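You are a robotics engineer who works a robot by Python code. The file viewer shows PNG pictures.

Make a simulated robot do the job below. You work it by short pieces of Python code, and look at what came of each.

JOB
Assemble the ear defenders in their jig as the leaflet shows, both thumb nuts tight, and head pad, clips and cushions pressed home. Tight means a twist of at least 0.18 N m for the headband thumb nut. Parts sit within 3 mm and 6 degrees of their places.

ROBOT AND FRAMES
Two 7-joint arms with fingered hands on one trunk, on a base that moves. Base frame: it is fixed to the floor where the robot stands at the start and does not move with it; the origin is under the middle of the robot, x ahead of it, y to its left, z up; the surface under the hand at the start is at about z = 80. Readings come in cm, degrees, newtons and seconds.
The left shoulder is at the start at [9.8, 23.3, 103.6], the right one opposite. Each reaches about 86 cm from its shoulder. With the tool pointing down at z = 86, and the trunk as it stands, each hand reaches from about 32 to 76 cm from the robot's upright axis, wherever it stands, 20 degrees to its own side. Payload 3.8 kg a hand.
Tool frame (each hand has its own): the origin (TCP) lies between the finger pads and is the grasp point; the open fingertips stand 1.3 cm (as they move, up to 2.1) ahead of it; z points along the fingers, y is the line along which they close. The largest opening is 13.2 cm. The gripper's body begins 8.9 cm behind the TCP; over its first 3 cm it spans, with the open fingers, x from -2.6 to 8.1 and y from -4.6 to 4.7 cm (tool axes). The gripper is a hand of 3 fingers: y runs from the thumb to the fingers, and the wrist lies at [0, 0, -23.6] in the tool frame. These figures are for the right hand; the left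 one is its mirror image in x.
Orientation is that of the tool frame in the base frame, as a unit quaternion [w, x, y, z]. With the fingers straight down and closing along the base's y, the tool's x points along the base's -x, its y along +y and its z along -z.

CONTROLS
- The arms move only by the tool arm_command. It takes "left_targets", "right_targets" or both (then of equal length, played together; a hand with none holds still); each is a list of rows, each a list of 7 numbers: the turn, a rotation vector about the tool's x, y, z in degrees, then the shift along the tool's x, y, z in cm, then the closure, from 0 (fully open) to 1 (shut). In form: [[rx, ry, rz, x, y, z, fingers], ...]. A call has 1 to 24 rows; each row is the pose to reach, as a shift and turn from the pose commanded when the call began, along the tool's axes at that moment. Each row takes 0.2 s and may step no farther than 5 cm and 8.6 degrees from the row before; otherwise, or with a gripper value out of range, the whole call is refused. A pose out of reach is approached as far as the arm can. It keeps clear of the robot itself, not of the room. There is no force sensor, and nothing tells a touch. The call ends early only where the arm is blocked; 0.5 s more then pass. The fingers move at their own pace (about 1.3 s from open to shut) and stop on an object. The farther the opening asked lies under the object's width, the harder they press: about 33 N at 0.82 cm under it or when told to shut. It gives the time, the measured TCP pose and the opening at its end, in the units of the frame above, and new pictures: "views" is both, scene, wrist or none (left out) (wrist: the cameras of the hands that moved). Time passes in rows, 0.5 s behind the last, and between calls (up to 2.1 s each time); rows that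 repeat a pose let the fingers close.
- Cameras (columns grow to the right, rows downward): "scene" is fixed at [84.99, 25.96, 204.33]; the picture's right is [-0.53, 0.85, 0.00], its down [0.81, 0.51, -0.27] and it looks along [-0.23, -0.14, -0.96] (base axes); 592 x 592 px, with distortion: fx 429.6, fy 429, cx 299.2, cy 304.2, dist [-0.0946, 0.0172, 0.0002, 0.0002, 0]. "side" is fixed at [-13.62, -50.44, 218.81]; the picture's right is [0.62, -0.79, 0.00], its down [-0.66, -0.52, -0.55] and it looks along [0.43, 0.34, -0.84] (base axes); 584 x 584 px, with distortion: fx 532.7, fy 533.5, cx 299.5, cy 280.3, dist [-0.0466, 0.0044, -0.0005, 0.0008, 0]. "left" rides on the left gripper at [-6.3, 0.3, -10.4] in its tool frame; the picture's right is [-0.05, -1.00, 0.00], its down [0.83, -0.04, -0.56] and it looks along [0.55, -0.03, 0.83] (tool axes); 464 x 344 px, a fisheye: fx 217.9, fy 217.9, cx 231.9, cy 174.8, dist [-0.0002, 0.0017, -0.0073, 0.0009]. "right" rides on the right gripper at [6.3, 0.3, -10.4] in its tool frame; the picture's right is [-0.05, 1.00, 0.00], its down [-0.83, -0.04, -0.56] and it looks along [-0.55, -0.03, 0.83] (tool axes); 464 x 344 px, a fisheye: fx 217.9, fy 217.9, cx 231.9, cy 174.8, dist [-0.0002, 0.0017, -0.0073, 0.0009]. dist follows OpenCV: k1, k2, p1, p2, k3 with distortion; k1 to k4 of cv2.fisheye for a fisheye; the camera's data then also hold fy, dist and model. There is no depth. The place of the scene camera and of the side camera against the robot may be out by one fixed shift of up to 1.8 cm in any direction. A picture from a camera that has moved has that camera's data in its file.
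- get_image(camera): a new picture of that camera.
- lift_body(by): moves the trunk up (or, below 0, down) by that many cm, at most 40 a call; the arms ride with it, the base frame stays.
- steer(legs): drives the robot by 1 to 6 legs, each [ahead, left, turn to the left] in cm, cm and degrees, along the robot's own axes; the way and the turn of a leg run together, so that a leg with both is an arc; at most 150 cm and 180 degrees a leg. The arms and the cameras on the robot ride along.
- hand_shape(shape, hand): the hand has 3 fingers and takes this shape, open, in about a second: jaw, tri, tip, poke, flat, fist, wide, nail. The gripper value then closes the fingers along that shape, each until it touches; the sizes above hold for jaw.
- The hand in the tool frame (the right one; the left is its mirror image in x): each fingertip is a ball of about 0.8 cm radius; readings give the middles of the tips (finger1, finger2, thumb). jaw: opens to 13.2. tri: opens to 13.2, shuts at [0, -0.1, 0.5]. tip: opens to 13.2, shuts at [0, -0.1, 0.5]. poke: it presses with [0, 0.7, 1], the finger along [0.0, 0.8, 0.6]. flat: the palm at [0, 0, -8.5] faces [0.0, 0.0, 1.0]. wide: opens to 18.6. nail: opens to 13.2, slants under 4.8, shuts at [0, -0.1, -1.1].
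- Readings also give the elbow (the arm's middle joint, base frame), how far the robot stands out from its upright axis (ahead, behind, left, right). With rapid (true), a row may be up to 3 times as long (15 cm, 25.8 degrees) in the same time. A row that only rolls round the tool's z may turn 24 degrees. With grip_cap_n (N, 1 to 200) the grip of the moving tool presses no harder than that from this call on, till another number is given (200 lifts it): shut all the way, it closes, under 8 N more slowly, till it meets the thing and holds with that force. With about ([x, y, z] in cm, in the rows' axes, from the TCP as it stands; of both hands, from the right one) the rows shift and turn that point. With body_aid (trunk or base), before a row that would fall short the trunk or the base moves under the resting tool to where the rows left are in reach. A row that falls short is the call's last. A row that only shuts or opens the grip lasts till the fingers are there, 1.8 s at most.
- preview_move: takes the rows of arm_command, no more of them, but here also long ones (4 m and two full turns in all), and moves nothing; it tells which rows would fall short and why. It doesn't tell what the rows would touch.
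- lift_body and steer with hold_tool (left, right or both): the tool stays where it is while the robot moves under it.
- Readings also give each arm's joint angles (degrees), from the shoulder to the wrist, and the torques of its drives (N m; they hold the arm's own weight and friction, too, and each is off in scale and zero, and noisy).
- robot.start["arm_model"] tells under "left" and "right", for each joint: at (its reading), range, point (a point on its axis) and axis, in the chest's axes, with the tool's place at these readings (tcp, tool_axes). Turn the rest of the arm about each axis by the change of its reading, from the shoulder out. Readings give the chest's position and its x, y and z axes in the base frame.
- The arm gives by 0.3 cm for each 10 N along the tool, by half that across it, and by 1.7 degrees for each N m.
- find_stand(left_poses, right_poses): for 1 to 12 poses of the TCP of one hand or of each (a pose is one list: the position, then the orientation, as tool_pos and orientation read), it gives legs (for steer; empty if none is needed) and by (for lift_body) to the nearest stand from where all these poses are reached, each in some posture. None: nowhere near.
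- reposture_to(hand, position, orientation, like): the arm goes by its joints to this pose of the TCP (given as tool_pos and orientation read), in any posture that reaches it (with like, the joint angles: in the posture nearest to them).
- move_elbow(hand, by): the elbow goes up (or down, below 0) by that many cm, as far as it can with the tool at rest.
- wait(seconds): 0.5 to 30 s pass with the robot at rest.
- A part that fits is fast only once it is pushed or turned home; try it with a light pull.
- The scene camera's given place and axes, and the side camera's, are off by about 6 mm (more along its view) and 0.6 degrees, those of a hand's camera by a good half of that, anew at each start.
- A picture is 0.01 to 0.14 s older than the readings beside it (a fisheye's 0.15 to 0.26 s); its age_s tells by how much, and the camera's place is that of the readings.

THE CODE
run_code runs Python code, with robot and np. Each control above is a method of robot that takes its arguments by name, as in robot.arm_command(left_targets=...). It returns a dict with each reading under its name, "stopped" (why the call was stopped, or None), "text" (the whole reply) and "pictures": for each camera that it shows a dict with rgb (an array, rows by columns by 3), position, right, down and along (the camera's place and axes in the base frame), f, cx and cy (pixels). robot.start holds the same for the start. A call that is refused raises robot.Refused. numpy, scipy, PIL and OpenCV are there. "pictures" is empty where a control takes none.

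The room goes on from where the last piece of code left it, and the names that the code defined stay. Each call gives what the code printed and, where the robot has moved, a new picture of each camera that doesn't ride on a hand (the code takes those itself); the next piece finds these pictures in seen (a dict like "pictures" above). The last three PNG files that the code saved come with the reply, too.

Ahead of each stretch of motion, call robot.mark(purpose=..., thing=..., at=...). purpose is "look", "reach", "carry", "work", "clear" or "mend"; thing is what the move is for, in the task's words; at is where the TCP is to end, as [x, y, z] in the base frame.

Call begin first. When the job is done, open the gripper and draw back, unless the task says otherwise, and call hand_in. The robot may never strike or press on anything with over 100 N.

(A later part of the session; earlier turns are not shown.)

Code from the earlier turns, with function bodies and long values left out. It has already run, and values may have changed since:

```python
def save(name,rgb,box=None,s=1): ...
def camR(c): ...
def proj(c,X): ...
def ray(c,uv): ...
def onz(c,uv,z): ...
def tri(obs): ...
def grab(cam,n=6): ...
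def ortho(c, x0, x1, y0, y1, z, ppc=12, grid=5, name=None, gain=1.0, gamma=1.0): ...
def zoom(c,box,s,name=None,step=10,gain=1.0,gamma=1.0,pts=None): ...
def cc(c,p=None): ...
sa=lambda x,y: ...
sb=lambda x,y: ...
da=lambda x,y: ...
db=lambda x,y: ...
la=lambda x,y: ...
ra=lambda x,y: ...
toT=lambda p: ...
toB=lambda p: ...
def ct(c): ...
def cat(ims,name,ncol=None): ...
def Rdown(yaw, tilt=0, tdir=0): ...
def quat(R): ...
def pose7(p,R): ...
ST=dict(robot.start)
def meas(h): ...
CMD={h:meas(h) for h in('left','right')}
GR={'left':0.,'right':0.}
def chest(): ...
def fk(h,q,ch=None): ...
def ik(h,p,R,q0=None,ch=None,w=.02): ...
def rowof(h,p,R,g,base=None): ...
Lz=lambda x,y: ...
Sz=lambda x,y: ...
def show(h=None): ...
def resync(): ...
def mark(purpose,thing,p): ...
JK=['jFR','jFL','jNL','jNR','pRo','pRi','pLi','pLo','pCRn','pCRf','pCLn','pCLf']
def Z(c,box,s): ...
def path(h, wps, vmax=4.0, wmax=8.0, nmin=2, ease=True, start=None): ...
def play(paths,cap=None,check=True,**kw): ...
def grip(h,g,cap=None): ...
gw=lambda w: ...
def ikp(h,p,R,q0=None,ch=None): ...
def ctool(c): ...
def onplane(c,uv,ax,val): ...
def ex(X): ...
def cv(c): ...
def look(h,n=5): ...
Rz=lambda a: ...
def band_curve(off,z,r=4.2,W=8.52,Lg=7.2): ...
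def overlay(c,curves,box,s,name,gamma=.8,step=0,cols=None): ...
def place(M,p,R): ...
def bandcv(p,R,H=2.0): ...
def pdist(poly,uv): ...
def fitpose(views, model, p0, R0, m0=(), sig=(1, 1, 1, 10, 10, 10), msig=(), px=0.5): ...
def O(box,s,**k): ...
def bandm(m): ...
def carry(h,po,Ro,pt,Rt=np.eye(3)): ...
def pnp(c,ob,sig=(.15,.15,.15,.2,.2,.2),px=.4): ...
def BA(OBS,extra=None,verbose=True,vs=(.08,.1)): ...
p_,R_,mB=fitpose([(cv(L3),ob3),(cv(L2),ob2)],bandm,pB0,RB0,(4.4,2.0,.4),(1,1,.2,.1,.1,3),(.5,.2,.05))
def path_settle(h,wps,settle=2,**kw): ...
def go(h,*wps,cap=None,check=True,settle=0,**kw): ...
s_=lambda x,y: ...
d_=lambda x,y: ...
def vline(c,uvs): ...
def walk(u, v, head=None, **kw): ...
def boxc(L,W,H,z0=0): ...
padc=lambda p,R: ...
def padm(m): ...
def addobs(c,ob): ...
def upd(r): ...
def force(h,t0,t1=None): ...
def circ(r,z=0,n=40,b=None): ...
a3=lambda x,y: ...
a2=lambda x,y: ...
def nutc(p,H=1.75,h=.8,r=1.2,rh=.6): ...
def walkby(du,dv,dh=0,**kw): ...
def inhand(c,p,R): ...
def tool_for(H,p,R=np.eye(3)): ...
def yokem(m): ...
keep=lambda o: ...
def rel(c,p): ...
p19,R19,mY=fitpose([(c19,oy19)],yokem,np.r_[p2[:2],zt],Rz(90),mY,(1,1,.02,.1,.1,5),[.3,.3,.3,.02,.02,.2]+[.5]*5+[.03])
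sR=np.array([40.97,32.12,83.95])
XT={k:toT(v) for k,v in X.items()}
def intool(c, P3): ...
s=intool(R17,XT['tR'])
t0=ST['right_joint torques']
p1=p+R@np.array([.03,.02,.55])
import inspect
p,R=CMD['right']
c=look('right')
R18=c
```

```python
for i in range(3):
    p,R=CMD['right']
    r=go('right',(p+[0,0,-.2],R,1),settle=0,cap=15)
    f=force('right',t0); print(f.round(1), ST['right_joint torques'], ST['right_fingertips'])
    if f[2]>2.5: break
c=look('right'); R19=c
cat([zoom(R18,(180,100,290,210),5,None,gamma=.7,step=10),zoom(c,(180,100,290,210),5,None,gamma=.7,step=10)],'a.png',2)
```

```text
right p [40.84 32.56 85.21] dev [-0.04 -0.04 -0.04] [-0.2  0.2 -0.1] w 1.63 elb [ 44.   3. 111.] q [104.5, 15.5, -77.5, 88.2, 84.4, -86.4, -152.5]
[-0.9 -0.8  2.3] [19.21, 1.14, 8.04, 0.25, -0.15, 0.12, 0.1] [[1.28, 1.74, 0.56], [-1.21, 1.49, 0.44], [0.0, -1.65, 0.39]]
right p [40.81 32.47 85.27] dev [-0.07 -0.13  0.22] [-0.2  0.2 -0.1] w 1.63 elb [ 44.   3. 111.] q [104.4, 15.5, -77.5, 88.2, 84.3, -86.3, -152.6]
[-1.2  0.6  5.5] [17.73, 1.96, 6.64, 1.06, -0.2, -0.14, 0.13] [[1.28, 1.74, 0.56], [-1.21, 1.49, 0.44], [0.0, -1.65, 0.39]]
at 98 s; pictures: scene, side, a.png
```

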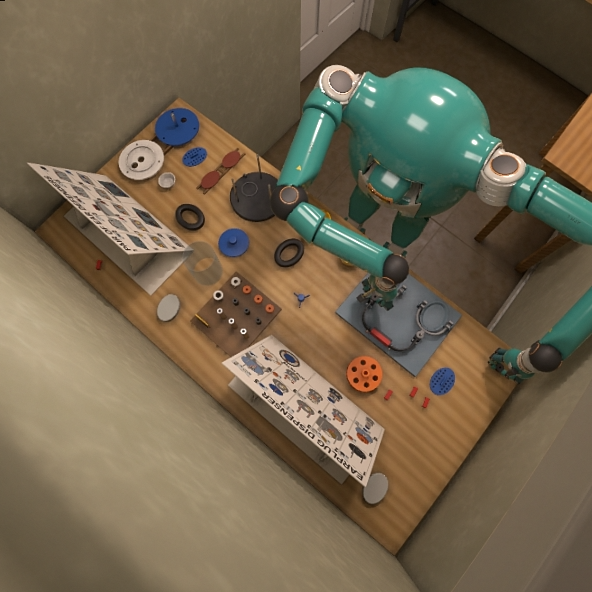

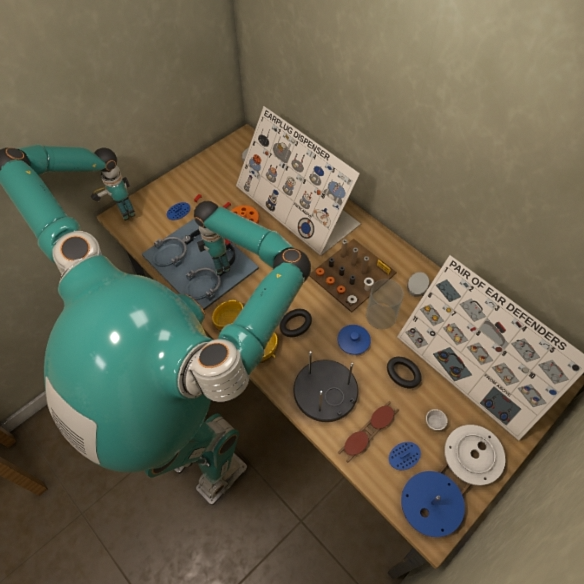

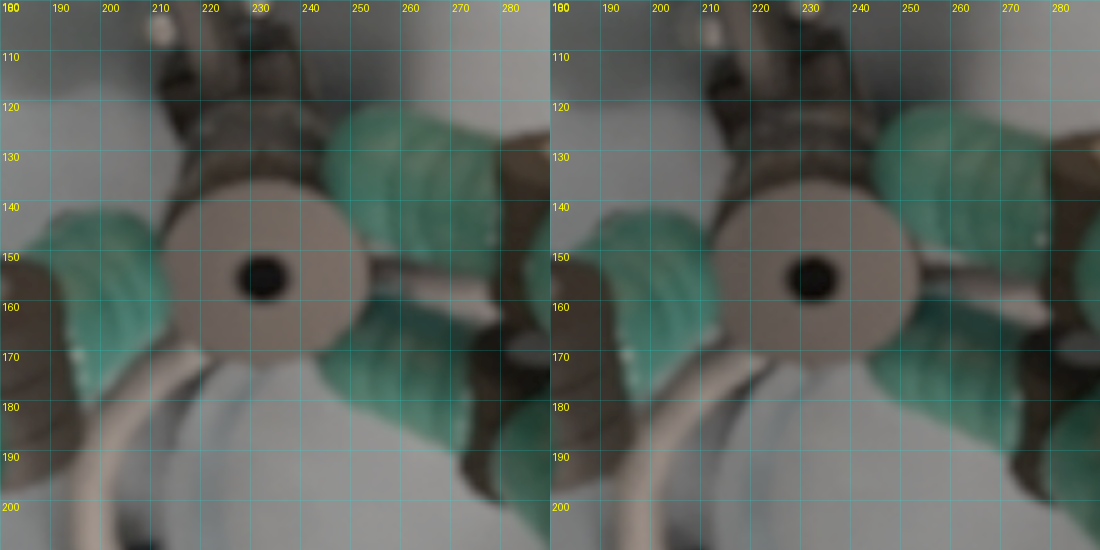

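```python
def screwrows(h,ang,ax,dz=0.,g=None,step=20.,start=None):
    # ang>0: clockwise seen from above; ax: nut axis in tool frame (x,y)
    p,R=start or CMD[h]; g=GR[h] if g is None else g
    a=np.array([ax[0],ax[1],0.]); c=p+R@a
    n=max(2,int(np.ceil(abs(ang)/step))+1); w=np.ones(n)
    if n>2: w[0]=.55; w[-1]=.45
    t=np.cumsum(w)/w.sum(); out=[]
    for s in t:
        R1=Rz(-ang*s)@R; out.append((c-R1@a+[0,0,dz*s],R1,g))
    return out
def tq(h): return np.array(ST[h+'_joint torques'])
rows=screwrows('right',150,(0.05,0.16),dz=-0.03)
try:
    print(robot.preview_move(right_targets=[rowof('right',*x) for x in rows])['text'])
except Exception as e: print('E',e)
print(np.round([rowof('right',*x) for x in rows],2))
```

```text
every row is in reach
right fingertips at the last pose, as now bent (base frame): [[43.8, 27.7, 84.5], [46.2, 27.7, 84.5], [45.4, 24.4, 84.6]]
[[ 0.0000e+00  0.0000e+00  1.0310e+01  3.0000e-02 -1.0000e-02  0.0000e+00
   1.0000e+00]
 [ 0.0000e+00  0.0000e+00  2.9060e+01  8.0000e-02 -0.0000e+00  1.0000e-02
   1.0000e+00]
 [ 0.0000e+00  0.0000e+00  4.7810e+01  1.3000e-01  2.0000e-02  1.0000e-02
   1.0000e+00]
 [ 0.0000e+00  0.0000e+00  6.6560e+01  1.8000e-01  5.0000e-02  1.0000e-02
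   1.0000e+00]
 [ 0.0000e+00  0.0000e+00  8.5310e+01  2.1000e-01  1.0000e-01  2.0000e-02
   1.0000e+00]
 [ 0.0000e+00  0.0000e+00  1.0406e+02  2.2000e-01  1.5000e-01  2.0000e-02
   1.0000e+00]
 [ 0.0000e+00  0.0000e+00  1.2281e+02  2.1000e-01  2.0000e-01  2.0000e-02
   1.0000e+00]
 [ 0.0000e+00  0.0000e+00  1.4156e+02  1.9000e-01  2.5000e-01  3.0000e-02
   1.0000e+00]
 [ 0.0000e+00  0.0000e+00  1.5000e+02  1.7000e-01  2.7000e-01  3.0000e-02
   1.0000e+00]]
at 98 s; pictures: scene, side
```

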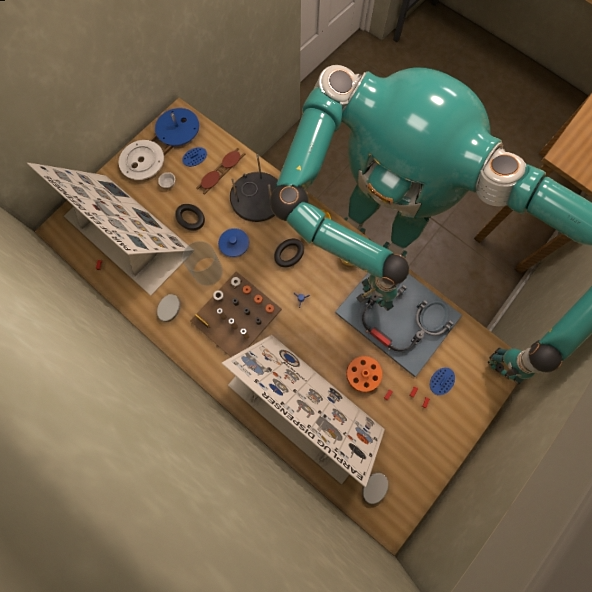

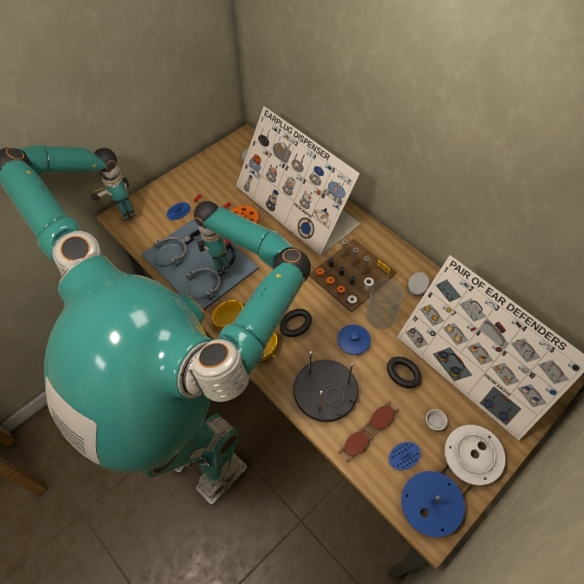

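```python
mark('work','screw down the right thumb nut',CMD['right'][0])
r=play({'right':rows},cap=15); show('right')
print(force('right',t0).round(1), tq('right'), ST['right_fingertips'])
c=look('right'); R20=c
cat([zoom(R19,(170,90,300,220),4,None,gamma=.7,step=10),zoom(c,(170,90,300,220),4,None,gamma=.7,step=10)],'a.png',2)
```

```text
right p [41.18 32.23 85.1 ] dev [ 0.2  -0.06  0.08] [-0.2  0.1 -0.1] w 1.64 elb [ 44.   2. 109.] q [99.4, 14.8, -72.2, 88.4, 79.6, -91.3, -3.8]
[ 0.4 -1.5  7.2] [17.06  0.    6.85  1.06 -0.04  0.28  0.14] [[1.2, 1.55, 0.52], [-1.21, 1.49, 0.44], [0.0, -1.65, 0.39]]
at 100 s; pictures: scene, side, a.png
```

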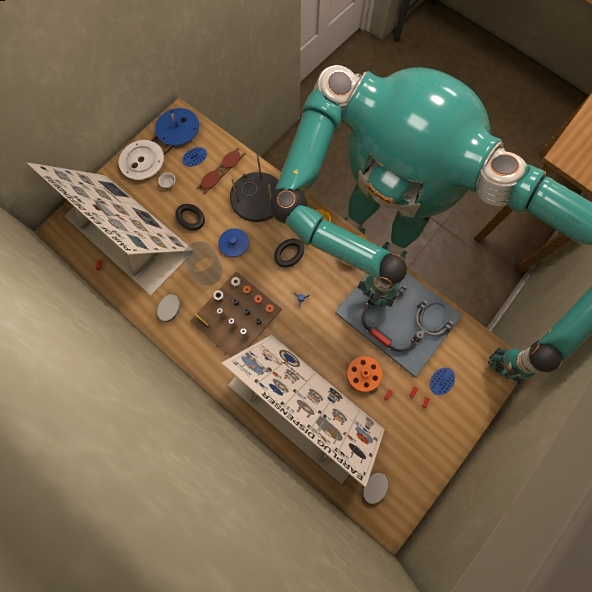

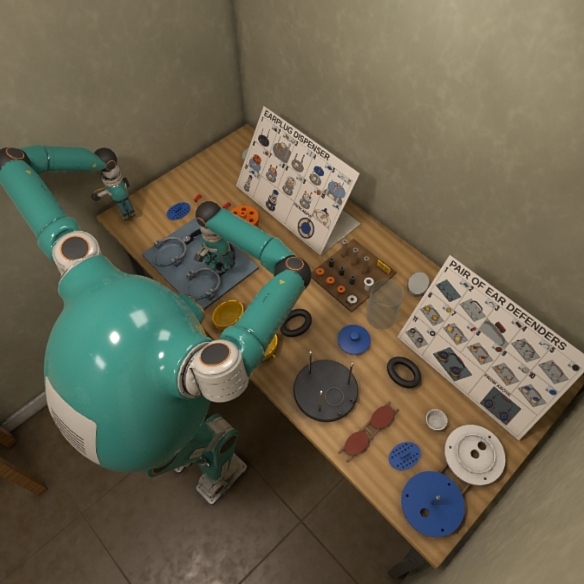

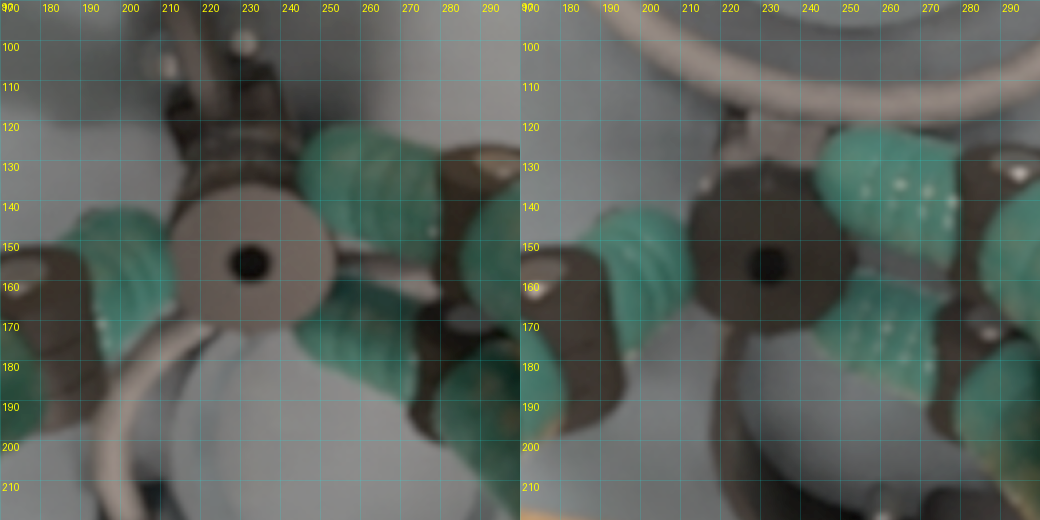

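```python
rows=screwrows('right',160,(0.05,0.10),dz=-0.03)
r=play({'right':rows},cap=15); show('right')
print(force('right',t0).round(1), tq('right'), ST['right_fingertips'])
c=look('right'); R21=c
cat([zoom(R19,(150,70,320,240),3,None,gamma=.7,step=10),zoom(c,(150,70,320,240),3,None,gamma=.7,step=10)],'a.png',2)
```

```text
right p [40.75 32.36 85.08] dev [-0.06 -0.07  0.09] [0.3 0.2 0. ] w 1.69 elb [ 42.   3. 103.] q [89.3, 10.0, -60.4, 88.6, 67.5, -103.0, 153.2]
[1.  0.7 6.8] [16.33  0.46  6.35  2.5  -0.1  -0.31  0.11] [[1.2, 1.55, 0.52], [-1.21, 1.49, 0.44], [0.0, -1.65, 0.39]]
at 102 s; pictures: scene, side, a.png
```

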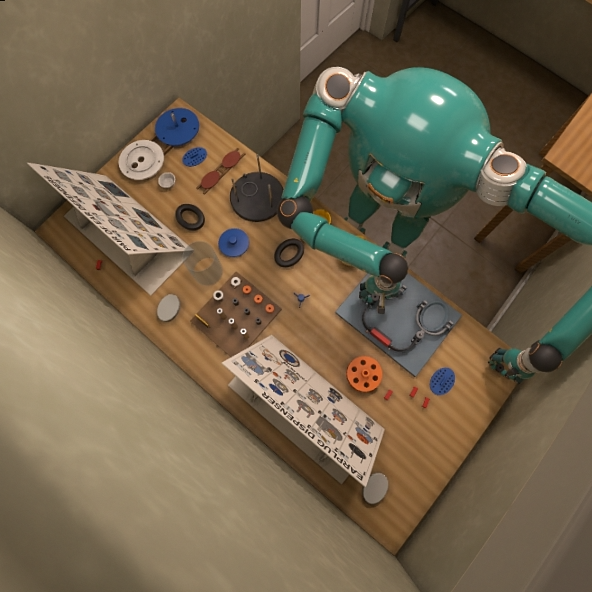

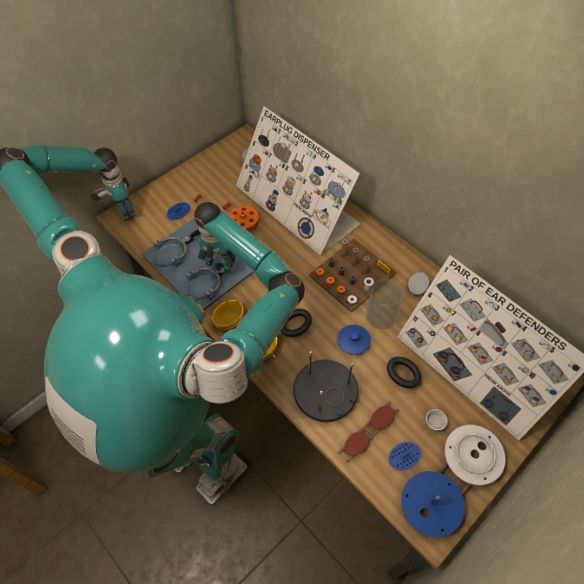

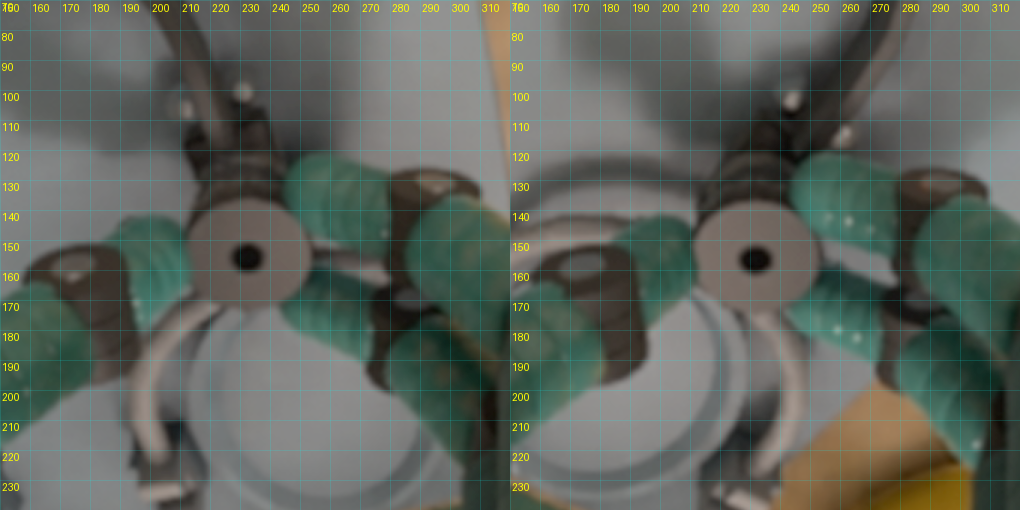

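```python
p,R=CMD['right']; AXR=(0.04,0.15)
print((p+R@np.array([*AXR,0])).round(2))
mark('work','screw down the right thumb nut',p)
rows=[(p,R,gw(3.2))]+screwrows('right',-310,AXR,dz=0.0,g=gw(3.2),step=23)
r=play({'right':rows+[rows[-1]]},cap=15); show('right')
t0r=tq('right'); print(t0r, ST['right_fingertips'])
c=look('right',8); R22=c
cat([zoom(R19,(180,90,290,200),5,None,gamma=.7,step=10),zoom(c,(180,90,290,200),5,None,gamma=.7,step=10)],'a.png',2)
```

```text
[40.92 32.33 84.99]
right p [40.99 32.48 84.88] dev [ 0.07 -0.   -0.11] [ 0.1 -0.   0.2] w 3.24 elb [ 45.   3. 111.] q [104.3, 15.9, -78.1, 88.5, 84.3, -85.4, -152.4]
[18.95  1.49  7.94  1.11  0.26 -0.18  0.14] [[1.17, 2.38, 0.55], [-1.15, 2.33, 0.56], [-0.09, -2.63, 0.47]]
at 108 s; pictures: scene, side, a.png
```

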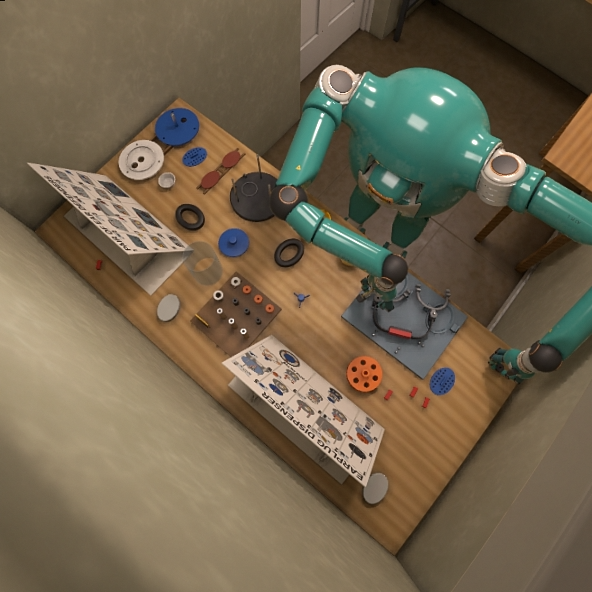

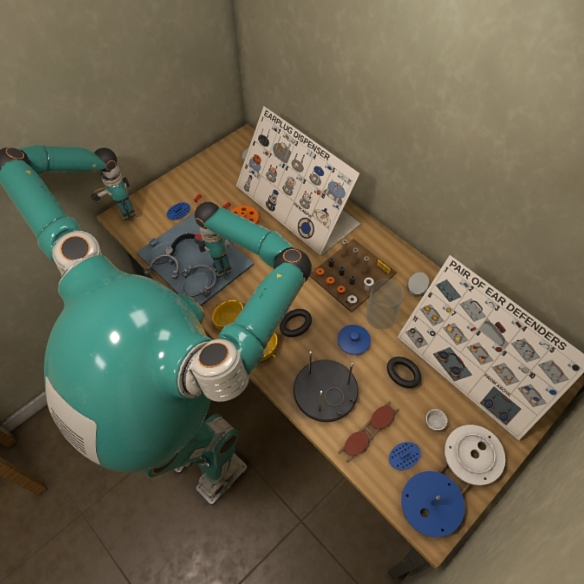

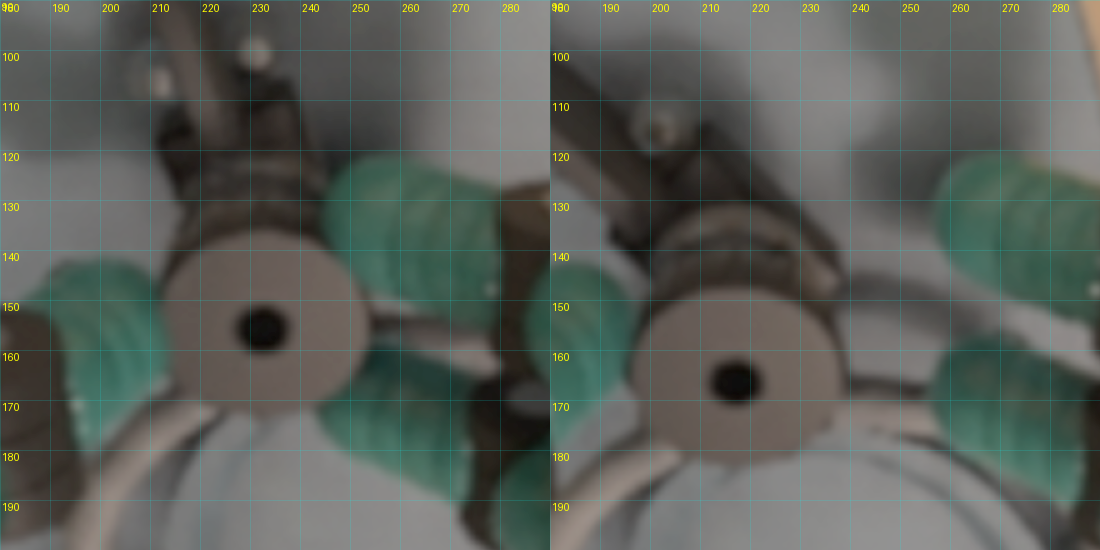

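```python
S=look('scene',10); D=look('side',10); S_m1=S; D_m1=D
a=ortho(cv(S),20,62,18,66,82.5,20,5,None); b=ortho(cv(D),20,62,18,66,82.5,20,5,None)
a.save('a.png'); b.save('b.png')
zoom(R22,(0,0,464,344),2.4,'c.png',gamma=.7,step=0)
```

```text
at 108 s; pictures: a.png, b.png, c.png
```

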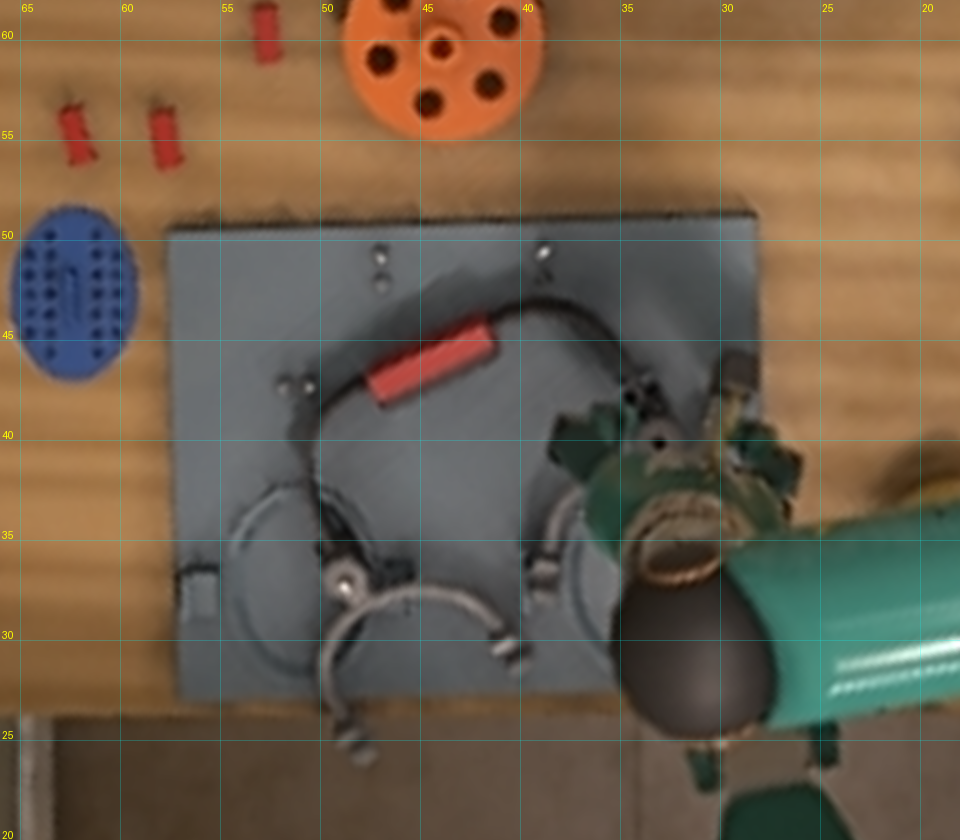

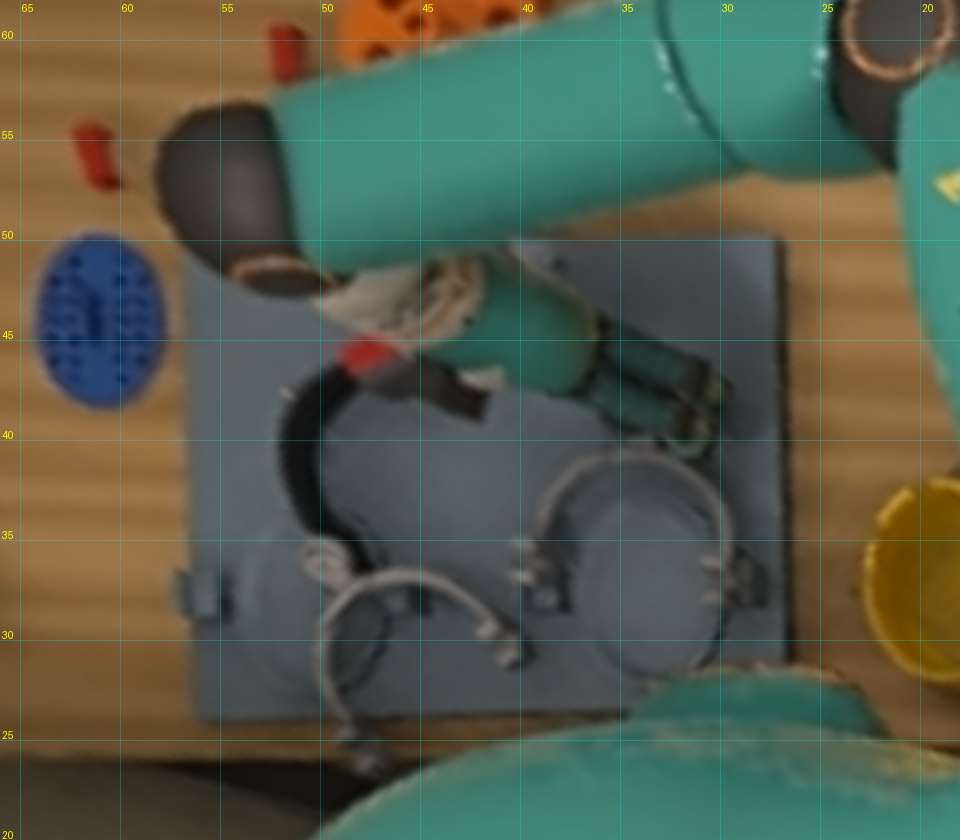

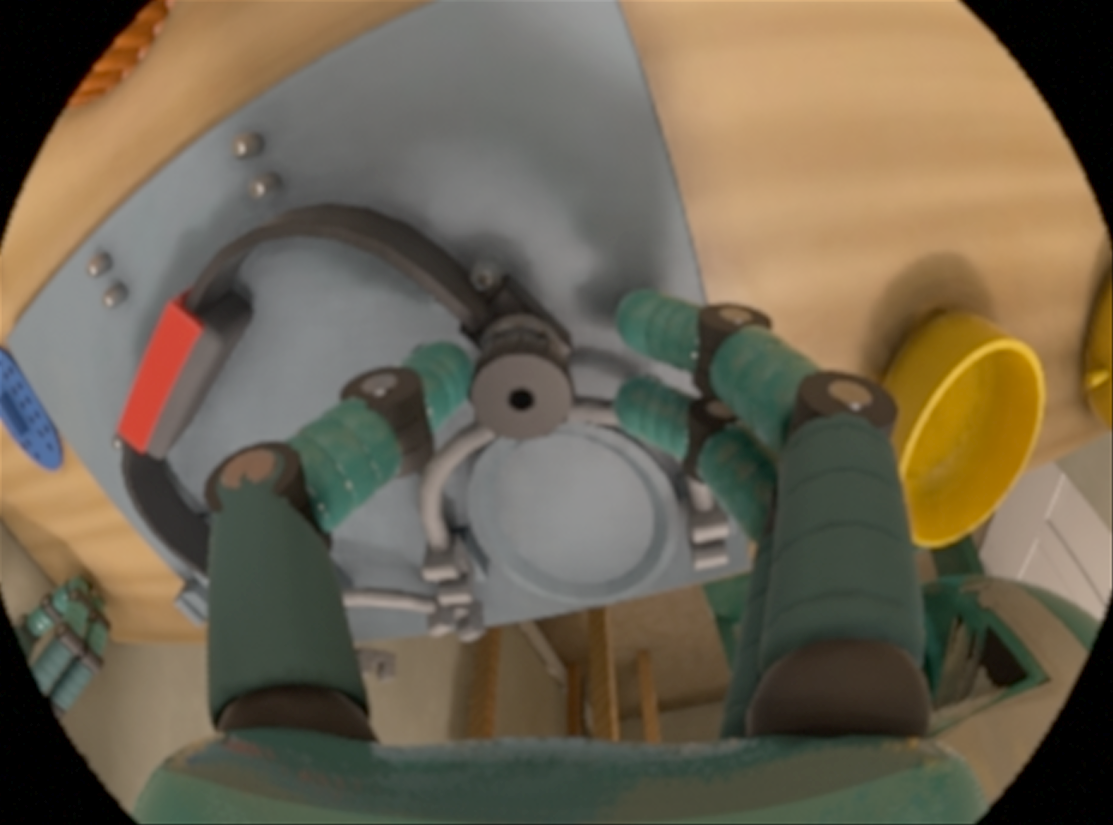

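```python
print(JK)
print({k:np.round(v,2) for k,v in XT.items()})
print(mB,mY)
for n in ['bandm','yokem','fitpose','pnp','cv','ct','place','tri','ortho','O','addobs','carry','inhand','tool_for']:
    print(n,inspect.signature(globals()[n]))
b=bandm(mB); print(type(b), b.keys() if hasattr(b,'keys') else len(b))
y=yokem(mY); print(type(y), y.keys() if hasattr(y,'keys') else len(y))
cl=look('left',6); zoom(cl,(0,0,464,344),2.4,'c.png',gamma=.7,step=0)
zoom(S,(335,270,475,385),8,'a.png',gamma=.7,step=10)
zoom(D,(130,205,265,315),8,'b.png',gamma=.7,step=10)
```

```text
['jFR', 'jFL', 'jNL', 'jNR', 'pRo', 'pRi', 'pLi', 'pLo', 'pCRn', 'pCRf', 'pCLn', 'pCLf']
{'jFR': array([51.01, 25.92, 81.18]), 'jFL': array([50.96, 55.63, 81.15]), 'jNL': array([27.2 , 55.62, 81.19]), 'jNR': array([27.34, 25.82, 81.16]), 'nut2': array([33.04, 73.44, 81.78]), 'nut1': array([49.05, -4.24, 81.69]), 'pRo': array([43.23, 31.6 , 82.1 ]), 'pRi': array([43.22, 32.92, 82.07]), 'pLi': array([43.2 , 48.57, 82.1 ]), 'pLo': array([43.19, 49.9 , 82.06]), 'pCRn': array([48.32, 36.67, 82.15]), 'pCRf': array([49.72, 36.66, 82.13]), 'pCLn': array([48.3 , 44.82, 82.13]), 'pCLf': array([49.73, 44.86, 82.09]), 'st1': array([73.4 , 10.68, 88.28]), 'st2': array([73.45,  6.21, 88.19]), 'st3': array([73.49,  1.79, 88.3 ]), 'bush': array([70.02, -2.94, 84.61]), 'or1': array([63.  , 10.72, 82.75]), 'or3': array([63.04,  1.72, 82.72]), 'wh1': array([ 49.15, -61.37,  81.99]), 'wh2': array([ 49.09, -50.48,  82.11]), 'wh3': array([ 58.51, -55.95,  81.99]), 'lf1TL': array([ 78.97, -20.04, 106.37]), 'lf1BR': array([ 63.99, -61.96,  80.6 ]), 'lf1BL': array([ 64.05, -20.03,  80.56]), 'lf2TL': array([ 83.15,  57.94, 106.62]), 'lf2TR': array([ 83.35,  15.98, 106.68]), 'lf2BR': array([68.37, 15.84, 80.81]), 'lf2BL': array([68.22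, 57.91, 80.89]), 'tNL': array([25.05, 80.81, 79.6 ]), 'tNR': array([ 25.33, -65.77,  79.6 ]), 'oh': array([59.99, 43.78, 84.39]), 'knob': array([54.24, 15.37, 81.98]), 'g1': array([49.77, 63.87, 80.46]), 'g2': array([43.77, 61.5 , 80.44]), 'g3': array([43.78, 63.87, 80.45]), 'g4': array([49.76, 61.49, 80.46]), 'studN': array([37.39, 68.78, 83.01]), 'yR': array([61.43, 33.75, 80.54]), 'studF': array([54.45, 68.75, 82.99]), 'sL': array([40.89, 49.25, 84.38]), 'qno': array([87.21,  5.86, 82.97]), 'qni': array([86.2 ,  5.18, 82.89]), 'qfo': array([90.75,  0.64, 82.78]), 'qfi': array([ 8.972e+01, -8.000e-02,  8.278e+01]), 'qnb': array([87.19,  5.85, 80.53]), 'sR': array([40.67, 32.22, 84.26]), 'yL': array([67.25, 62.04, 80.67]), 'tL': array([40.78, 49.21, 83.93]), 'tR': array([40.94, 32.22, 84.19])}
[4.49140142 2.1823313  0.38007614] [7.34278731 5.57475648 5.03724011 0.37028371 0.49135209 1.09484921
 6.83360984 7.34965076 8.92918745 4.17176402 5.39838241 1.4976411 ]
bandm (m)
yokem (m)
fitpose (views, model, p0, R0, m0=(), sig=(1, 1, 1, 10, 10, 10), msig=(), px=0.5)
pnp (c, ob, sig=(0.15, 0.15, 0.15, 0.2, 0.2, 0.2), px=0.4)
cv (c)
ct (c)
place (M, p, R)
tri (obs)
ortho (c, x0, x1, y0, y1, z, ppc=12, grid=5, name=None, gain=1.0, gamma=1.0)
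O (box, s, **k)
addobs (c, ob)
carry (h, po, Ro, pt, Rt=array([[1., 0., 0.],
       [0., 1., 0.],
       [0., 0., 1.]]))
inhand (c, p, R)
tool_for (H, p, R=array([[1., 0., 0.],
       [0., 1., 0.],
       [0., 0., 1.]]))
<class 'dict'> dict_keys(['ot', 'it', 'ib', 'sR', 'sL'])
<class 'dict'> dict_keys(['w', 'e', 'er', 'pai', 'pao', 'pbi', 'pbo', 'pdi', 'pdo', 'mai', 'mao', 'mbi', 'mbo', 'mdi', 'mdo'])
at 108 s; pictures: c.png, a.png, b.png
```

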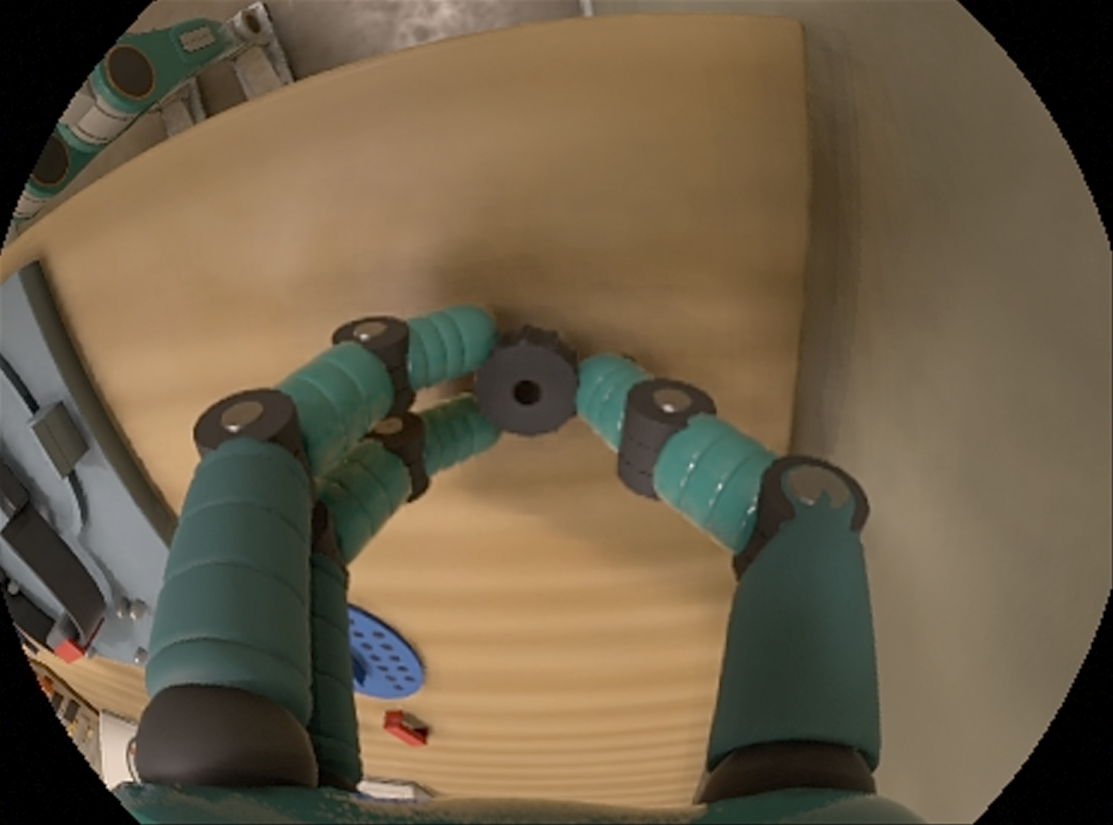

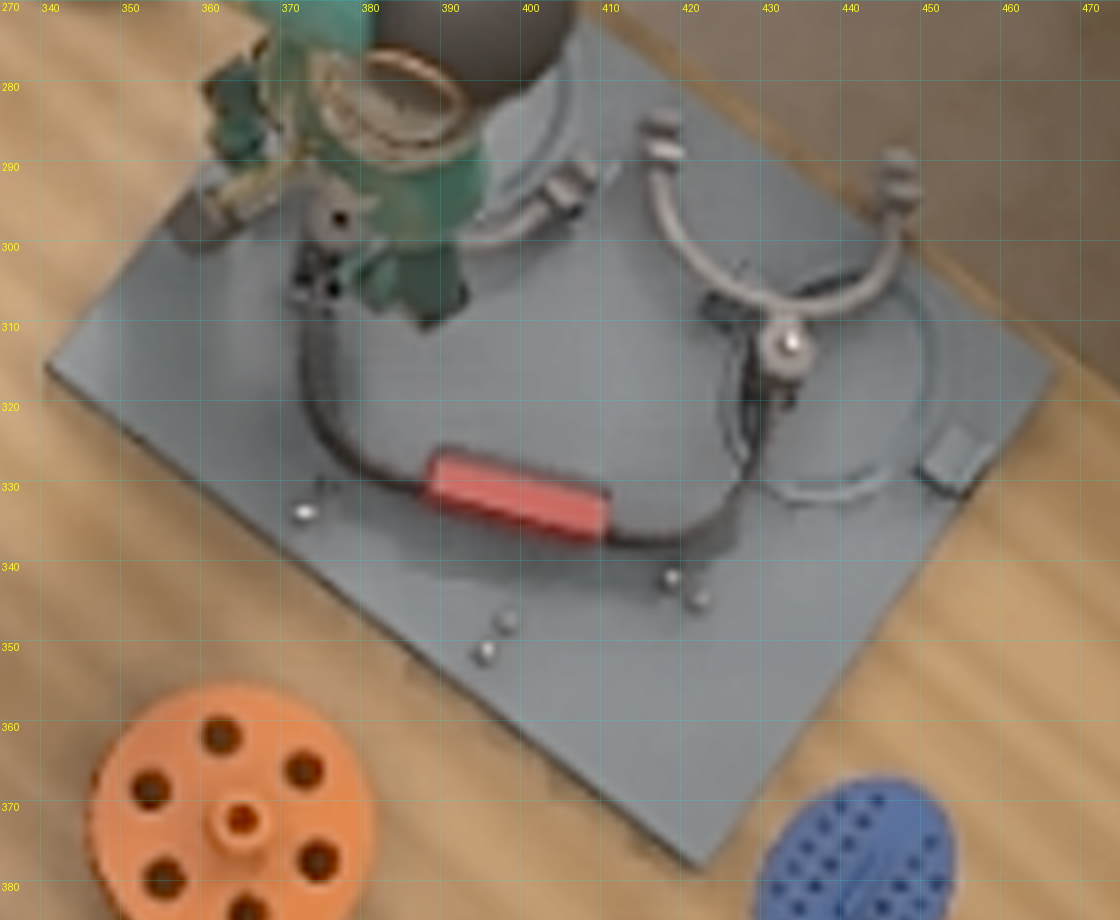

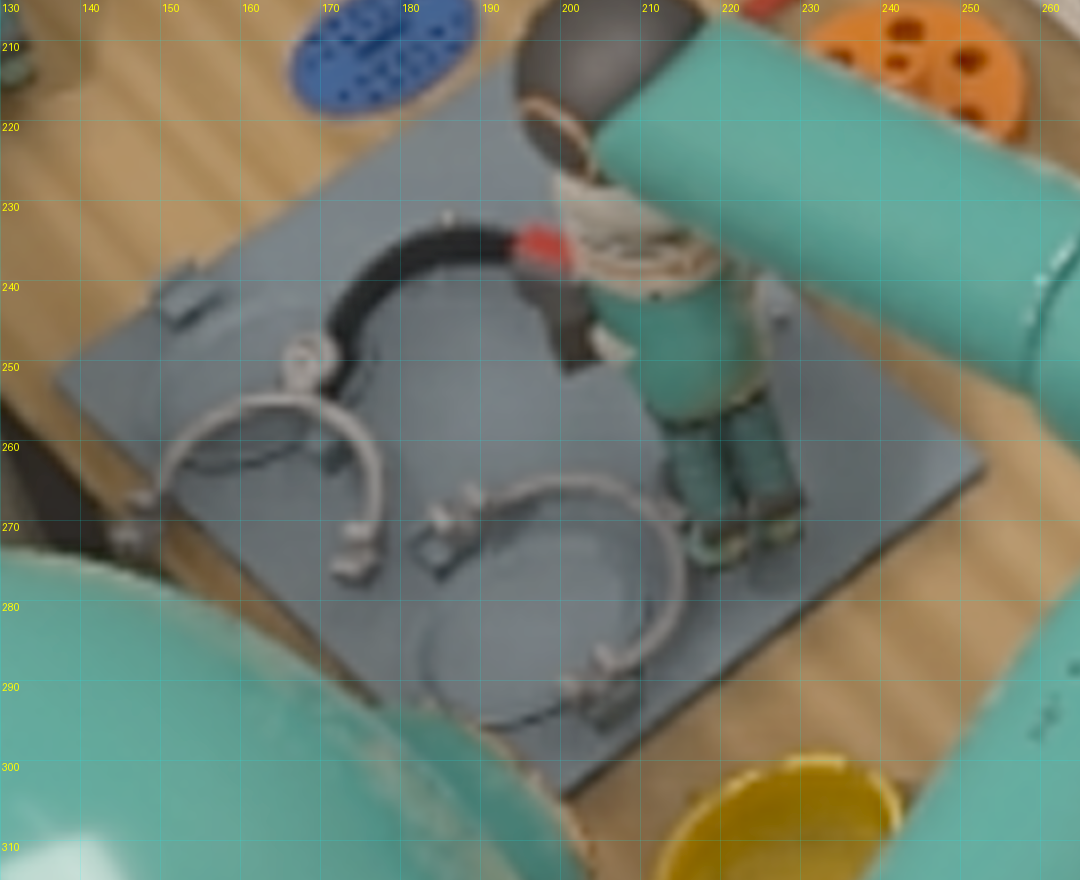

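```python
oS=O((335,270),8,jFR=[(45,367)],jFL=[(700,866)],jNL=[(1058,370)],pCRf=[(304,512)],pCLf=[(486,651)],pCLn=[(508,621)],pLo=[(699,599)],pLi=[(672,578)])
oD=O((130,205),8,jNL=[(52,378)],jFR=[(986,462)],jNR=[(566,792)],pCRf=[(777,308)])
oR=O((0,0),2.4,pCRf=[(247,146)],pCRn=[(263,186)],pCLf=[(97,265)],pCLn=[(114,294)],pRi=[(485,277)])
print(oS)
J0={k:XT[k].copy() for k in JK}; JC=np.array([40.85,40.7,0])
def jigT(x): return lambda P:(np.array(P)-JC)@Rz(x[2]).T+JC+[x[0],x[1],0]
from scipy.optimize import least_squares
vs=[(cv(S),oS),(cv(D),oD),(cv(R22),oR)]
def res(x):
    T=jigT(x); out=[]
    for c,o in vs:
        for k,v in o.items(): out+=list((proj(c,T(J0[k]).reshape(1,3))[0]-np.reshape(v,(-1,2))[0]))
    return np.array(out)
s=least_squares(res,[0,0,0],loss='soft_l1'); print(s.x, res(s.x).round(1)); xJ=s.x
tS=O((335,270),8,a=[(792,342)],n=[(340,218)]); tD=O((130,205),8,a=[(303,360)]); tR_=O((0,0),2.4,n=[(521,399)])
print(tri([(cv(S),np.reshape(tS['a'],-1)),(cv(D),np.reshape(tD['a'],-1))]))
print(tri([(cv(S),np.reshape(tS['n'],-1)),(cv(R22),np.reshape(tR_['n'],-1))]))
b=bandm(mB)
for k,v in b.items(): print(k,np.round(np.array(v).reshape(-1,3)[::max(1,len(np.array(v).reshape(-1,3))//8)],2).tolist())
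y=yokem(mY)
for k,v in y.items(): print(k,np.round(np.array(v).reshape(-1,3)[::max(1,len(np.array(v).reshape(-1,3))//6)],2).tolist())
```

```text
[('jFR', (340.625, 315.875)), ('jFL', (422.5, 378.25)), ('jNL', (467.25, 316.25)), ('pCRf', (373.0, 334.0)), ('pCLf', (395.75, 351.375)), ('pCLn', (398.5, 347.625)), ('pLo', (422.375, 344.875)), ('pLi', (419.0, 342.25))]
Traceback (most recent call last):
  File "code94", line 14, in <module>
    s=least_squares(res,[0,0,0],loss='soft_l1'); print(s.x, res(s.x).round(1)); xJ=s.x
  File "code94", line 12, in res
    for k,v in o.items(): out+=list((proj(c,T(J0[k]).reshape(1,3))[0]-np.reshape(v,(-1,2))[0]))
               ^^^^^^^
AttributeError: 'list' object has no attribute 'items'
at 108 s; pictures: none, as the robot has not moved
```

```python
def resJ(x,vs):
    T=jigT(x); out=[]
    for c,o in vs:
        for k,v in o: out+=list((proj(c,T(J0[k]).reshape(1,3))[0]-np.array(v)))
    return np.array(out)
s=least_squares(resJ,[0,0,0],loss='soft_l1',args=(vs,)); print(s.x, resJ(s.x,vs).round(1)); xJ=s.x
tS=dict(tS) if 'tS' in dir() and 0 else dict(O((335,270),8,a=[(792,342)],n=[(340,218)])); tD=dict(O((130,205),8,a=[(303,360)])); tR_=dict(O((0,0),2.4,n=[(521,399)]))
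print(tri([(cv(S),tS['a']),(cv(D),tD['a'])]))
print(tri([(cv(S),tS['n']),(cv(R22),tR_['n'])]))
b=bandm(mB)
for k,v in b.items(): print(k,np.round(np.array(v).reshape(-1,3)[::max(1,len(np.array(v).reshape(-1,3))//8)],2).tolist())
y=yokem(mY)
for k,v in y.items(): print(k,np.round(np.array(v).reshape(-1,3)[::max(1,len(np.array(v).reshape(-1,3))//6)],2).tolist())
```

```text
[-0.41029778  1.61400712  1.52198679] [ -0.8  -0.6  -0.9  -0.2  -1.   -0.9  -0.9  -0.3  -1.   -0.2  -1.   -0.4
  -0.7  -0.4  -1.   -0.6   0.8   0.3   1.    0.   -4.9   5.1   1.4   0.6
  -0.8  -1.1   0.3  -0.3  -0.6   0.8  -0.6   2.2 -13.7   5.5]
(array([33.30151528, 48.57723842, 84.1805786 ]), [array([-0.,  0.]), array([-0., -0.])])
(array([40.71934825, 33.11954783, 85.08868863]), [array([-0. ,  0.3]), array([1. , 0.8])])
ot [[-7.2, -8.71, 2.18], [-3.83, -8.66, 2.18], [-0.95, -7.09, 2.18], [0.19, -4.03, 2.18], [0.19, -1.15, 2.18], [0.19, 1.73, 2.18], [0.14, 4.69, 2.18], [-1.43, 7.57, 2.18], [-4.49, 8.71, 2.18]]
it [[-7.2, -8.33, 2.18], [-3.88, -8.29, 2.18], [-1.24, -6.85, 2.18], [-0.19, -4.03, 2.18], [-0.19, -1.15, 2.18], [-0.19, 1.73, 2.18], [-0.23, 4.64, 2.18], [-1.67, 7.28, 2.18], [-4.49, 8.33, 2.18]]
ib [[-7.2, -8.33, 0.0], [-3.88, -8.29, 0.0], [-1.24, -6.85, 0.0], [-0.19, -4.03, 0.0], [-0.19, -1.15, 0.0], [-0.19, 1.73, 0.0], [-0.23, 4.64, 0.0], [-1.67, 7.28, 0.0], [-4.49, 8.33, 0.0]]
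sR [[-8.22, -8.53, 2.9]]
sL [[-8.22, 8.53, 2.9]]
w [[-6.67, -5.0, 0.37], [-4.35, -4.25, 0.37], [-2.61, -2.67, 0.37], [-1.8, -0.56, 0.37], [-2.08, 1.65, 0.37], [-3.38, 3.55, 0.37], [-5.46, 4.74, 0.37]]
e [[0.0, 0.0, 0.49]]
er [[1.09, 0.0, 0.49], [0.64, 0.89, 0.49], [-0.34, 1.04, 0.49], [-1.04, 0.34, 0.49], [-0.89, -0.64, 0.49], [-0.0, -1.09, 0.49], [0.89, -0.64, 0.49]]
pai [[-6.83, 4.17, 1.5]]
pao [[-6.83, 5.4, 1.5]]
pbi [[-7.35, 4.17, 1.5]]
pbo [[-7.35, 5.4, 1.5]]
pdi [[-8.93, 4.17, 1.5]]
pdo [[-8.93, 5.4, 1.5]]
mai [[-6.83, -4.17, 1.5]]
mao [[-6.83, -5.4, 1.5]]
mbi [[-7.35, -4.17, 1.5]]
mbo [[-7.35, -5.4, 1.5]]
mdi [[-8.93, -4.17, 1.5]]
mdo [[-8.93, -5.4, 1.5]]
at 108 s; pictures: none, as the robot has not moved
```

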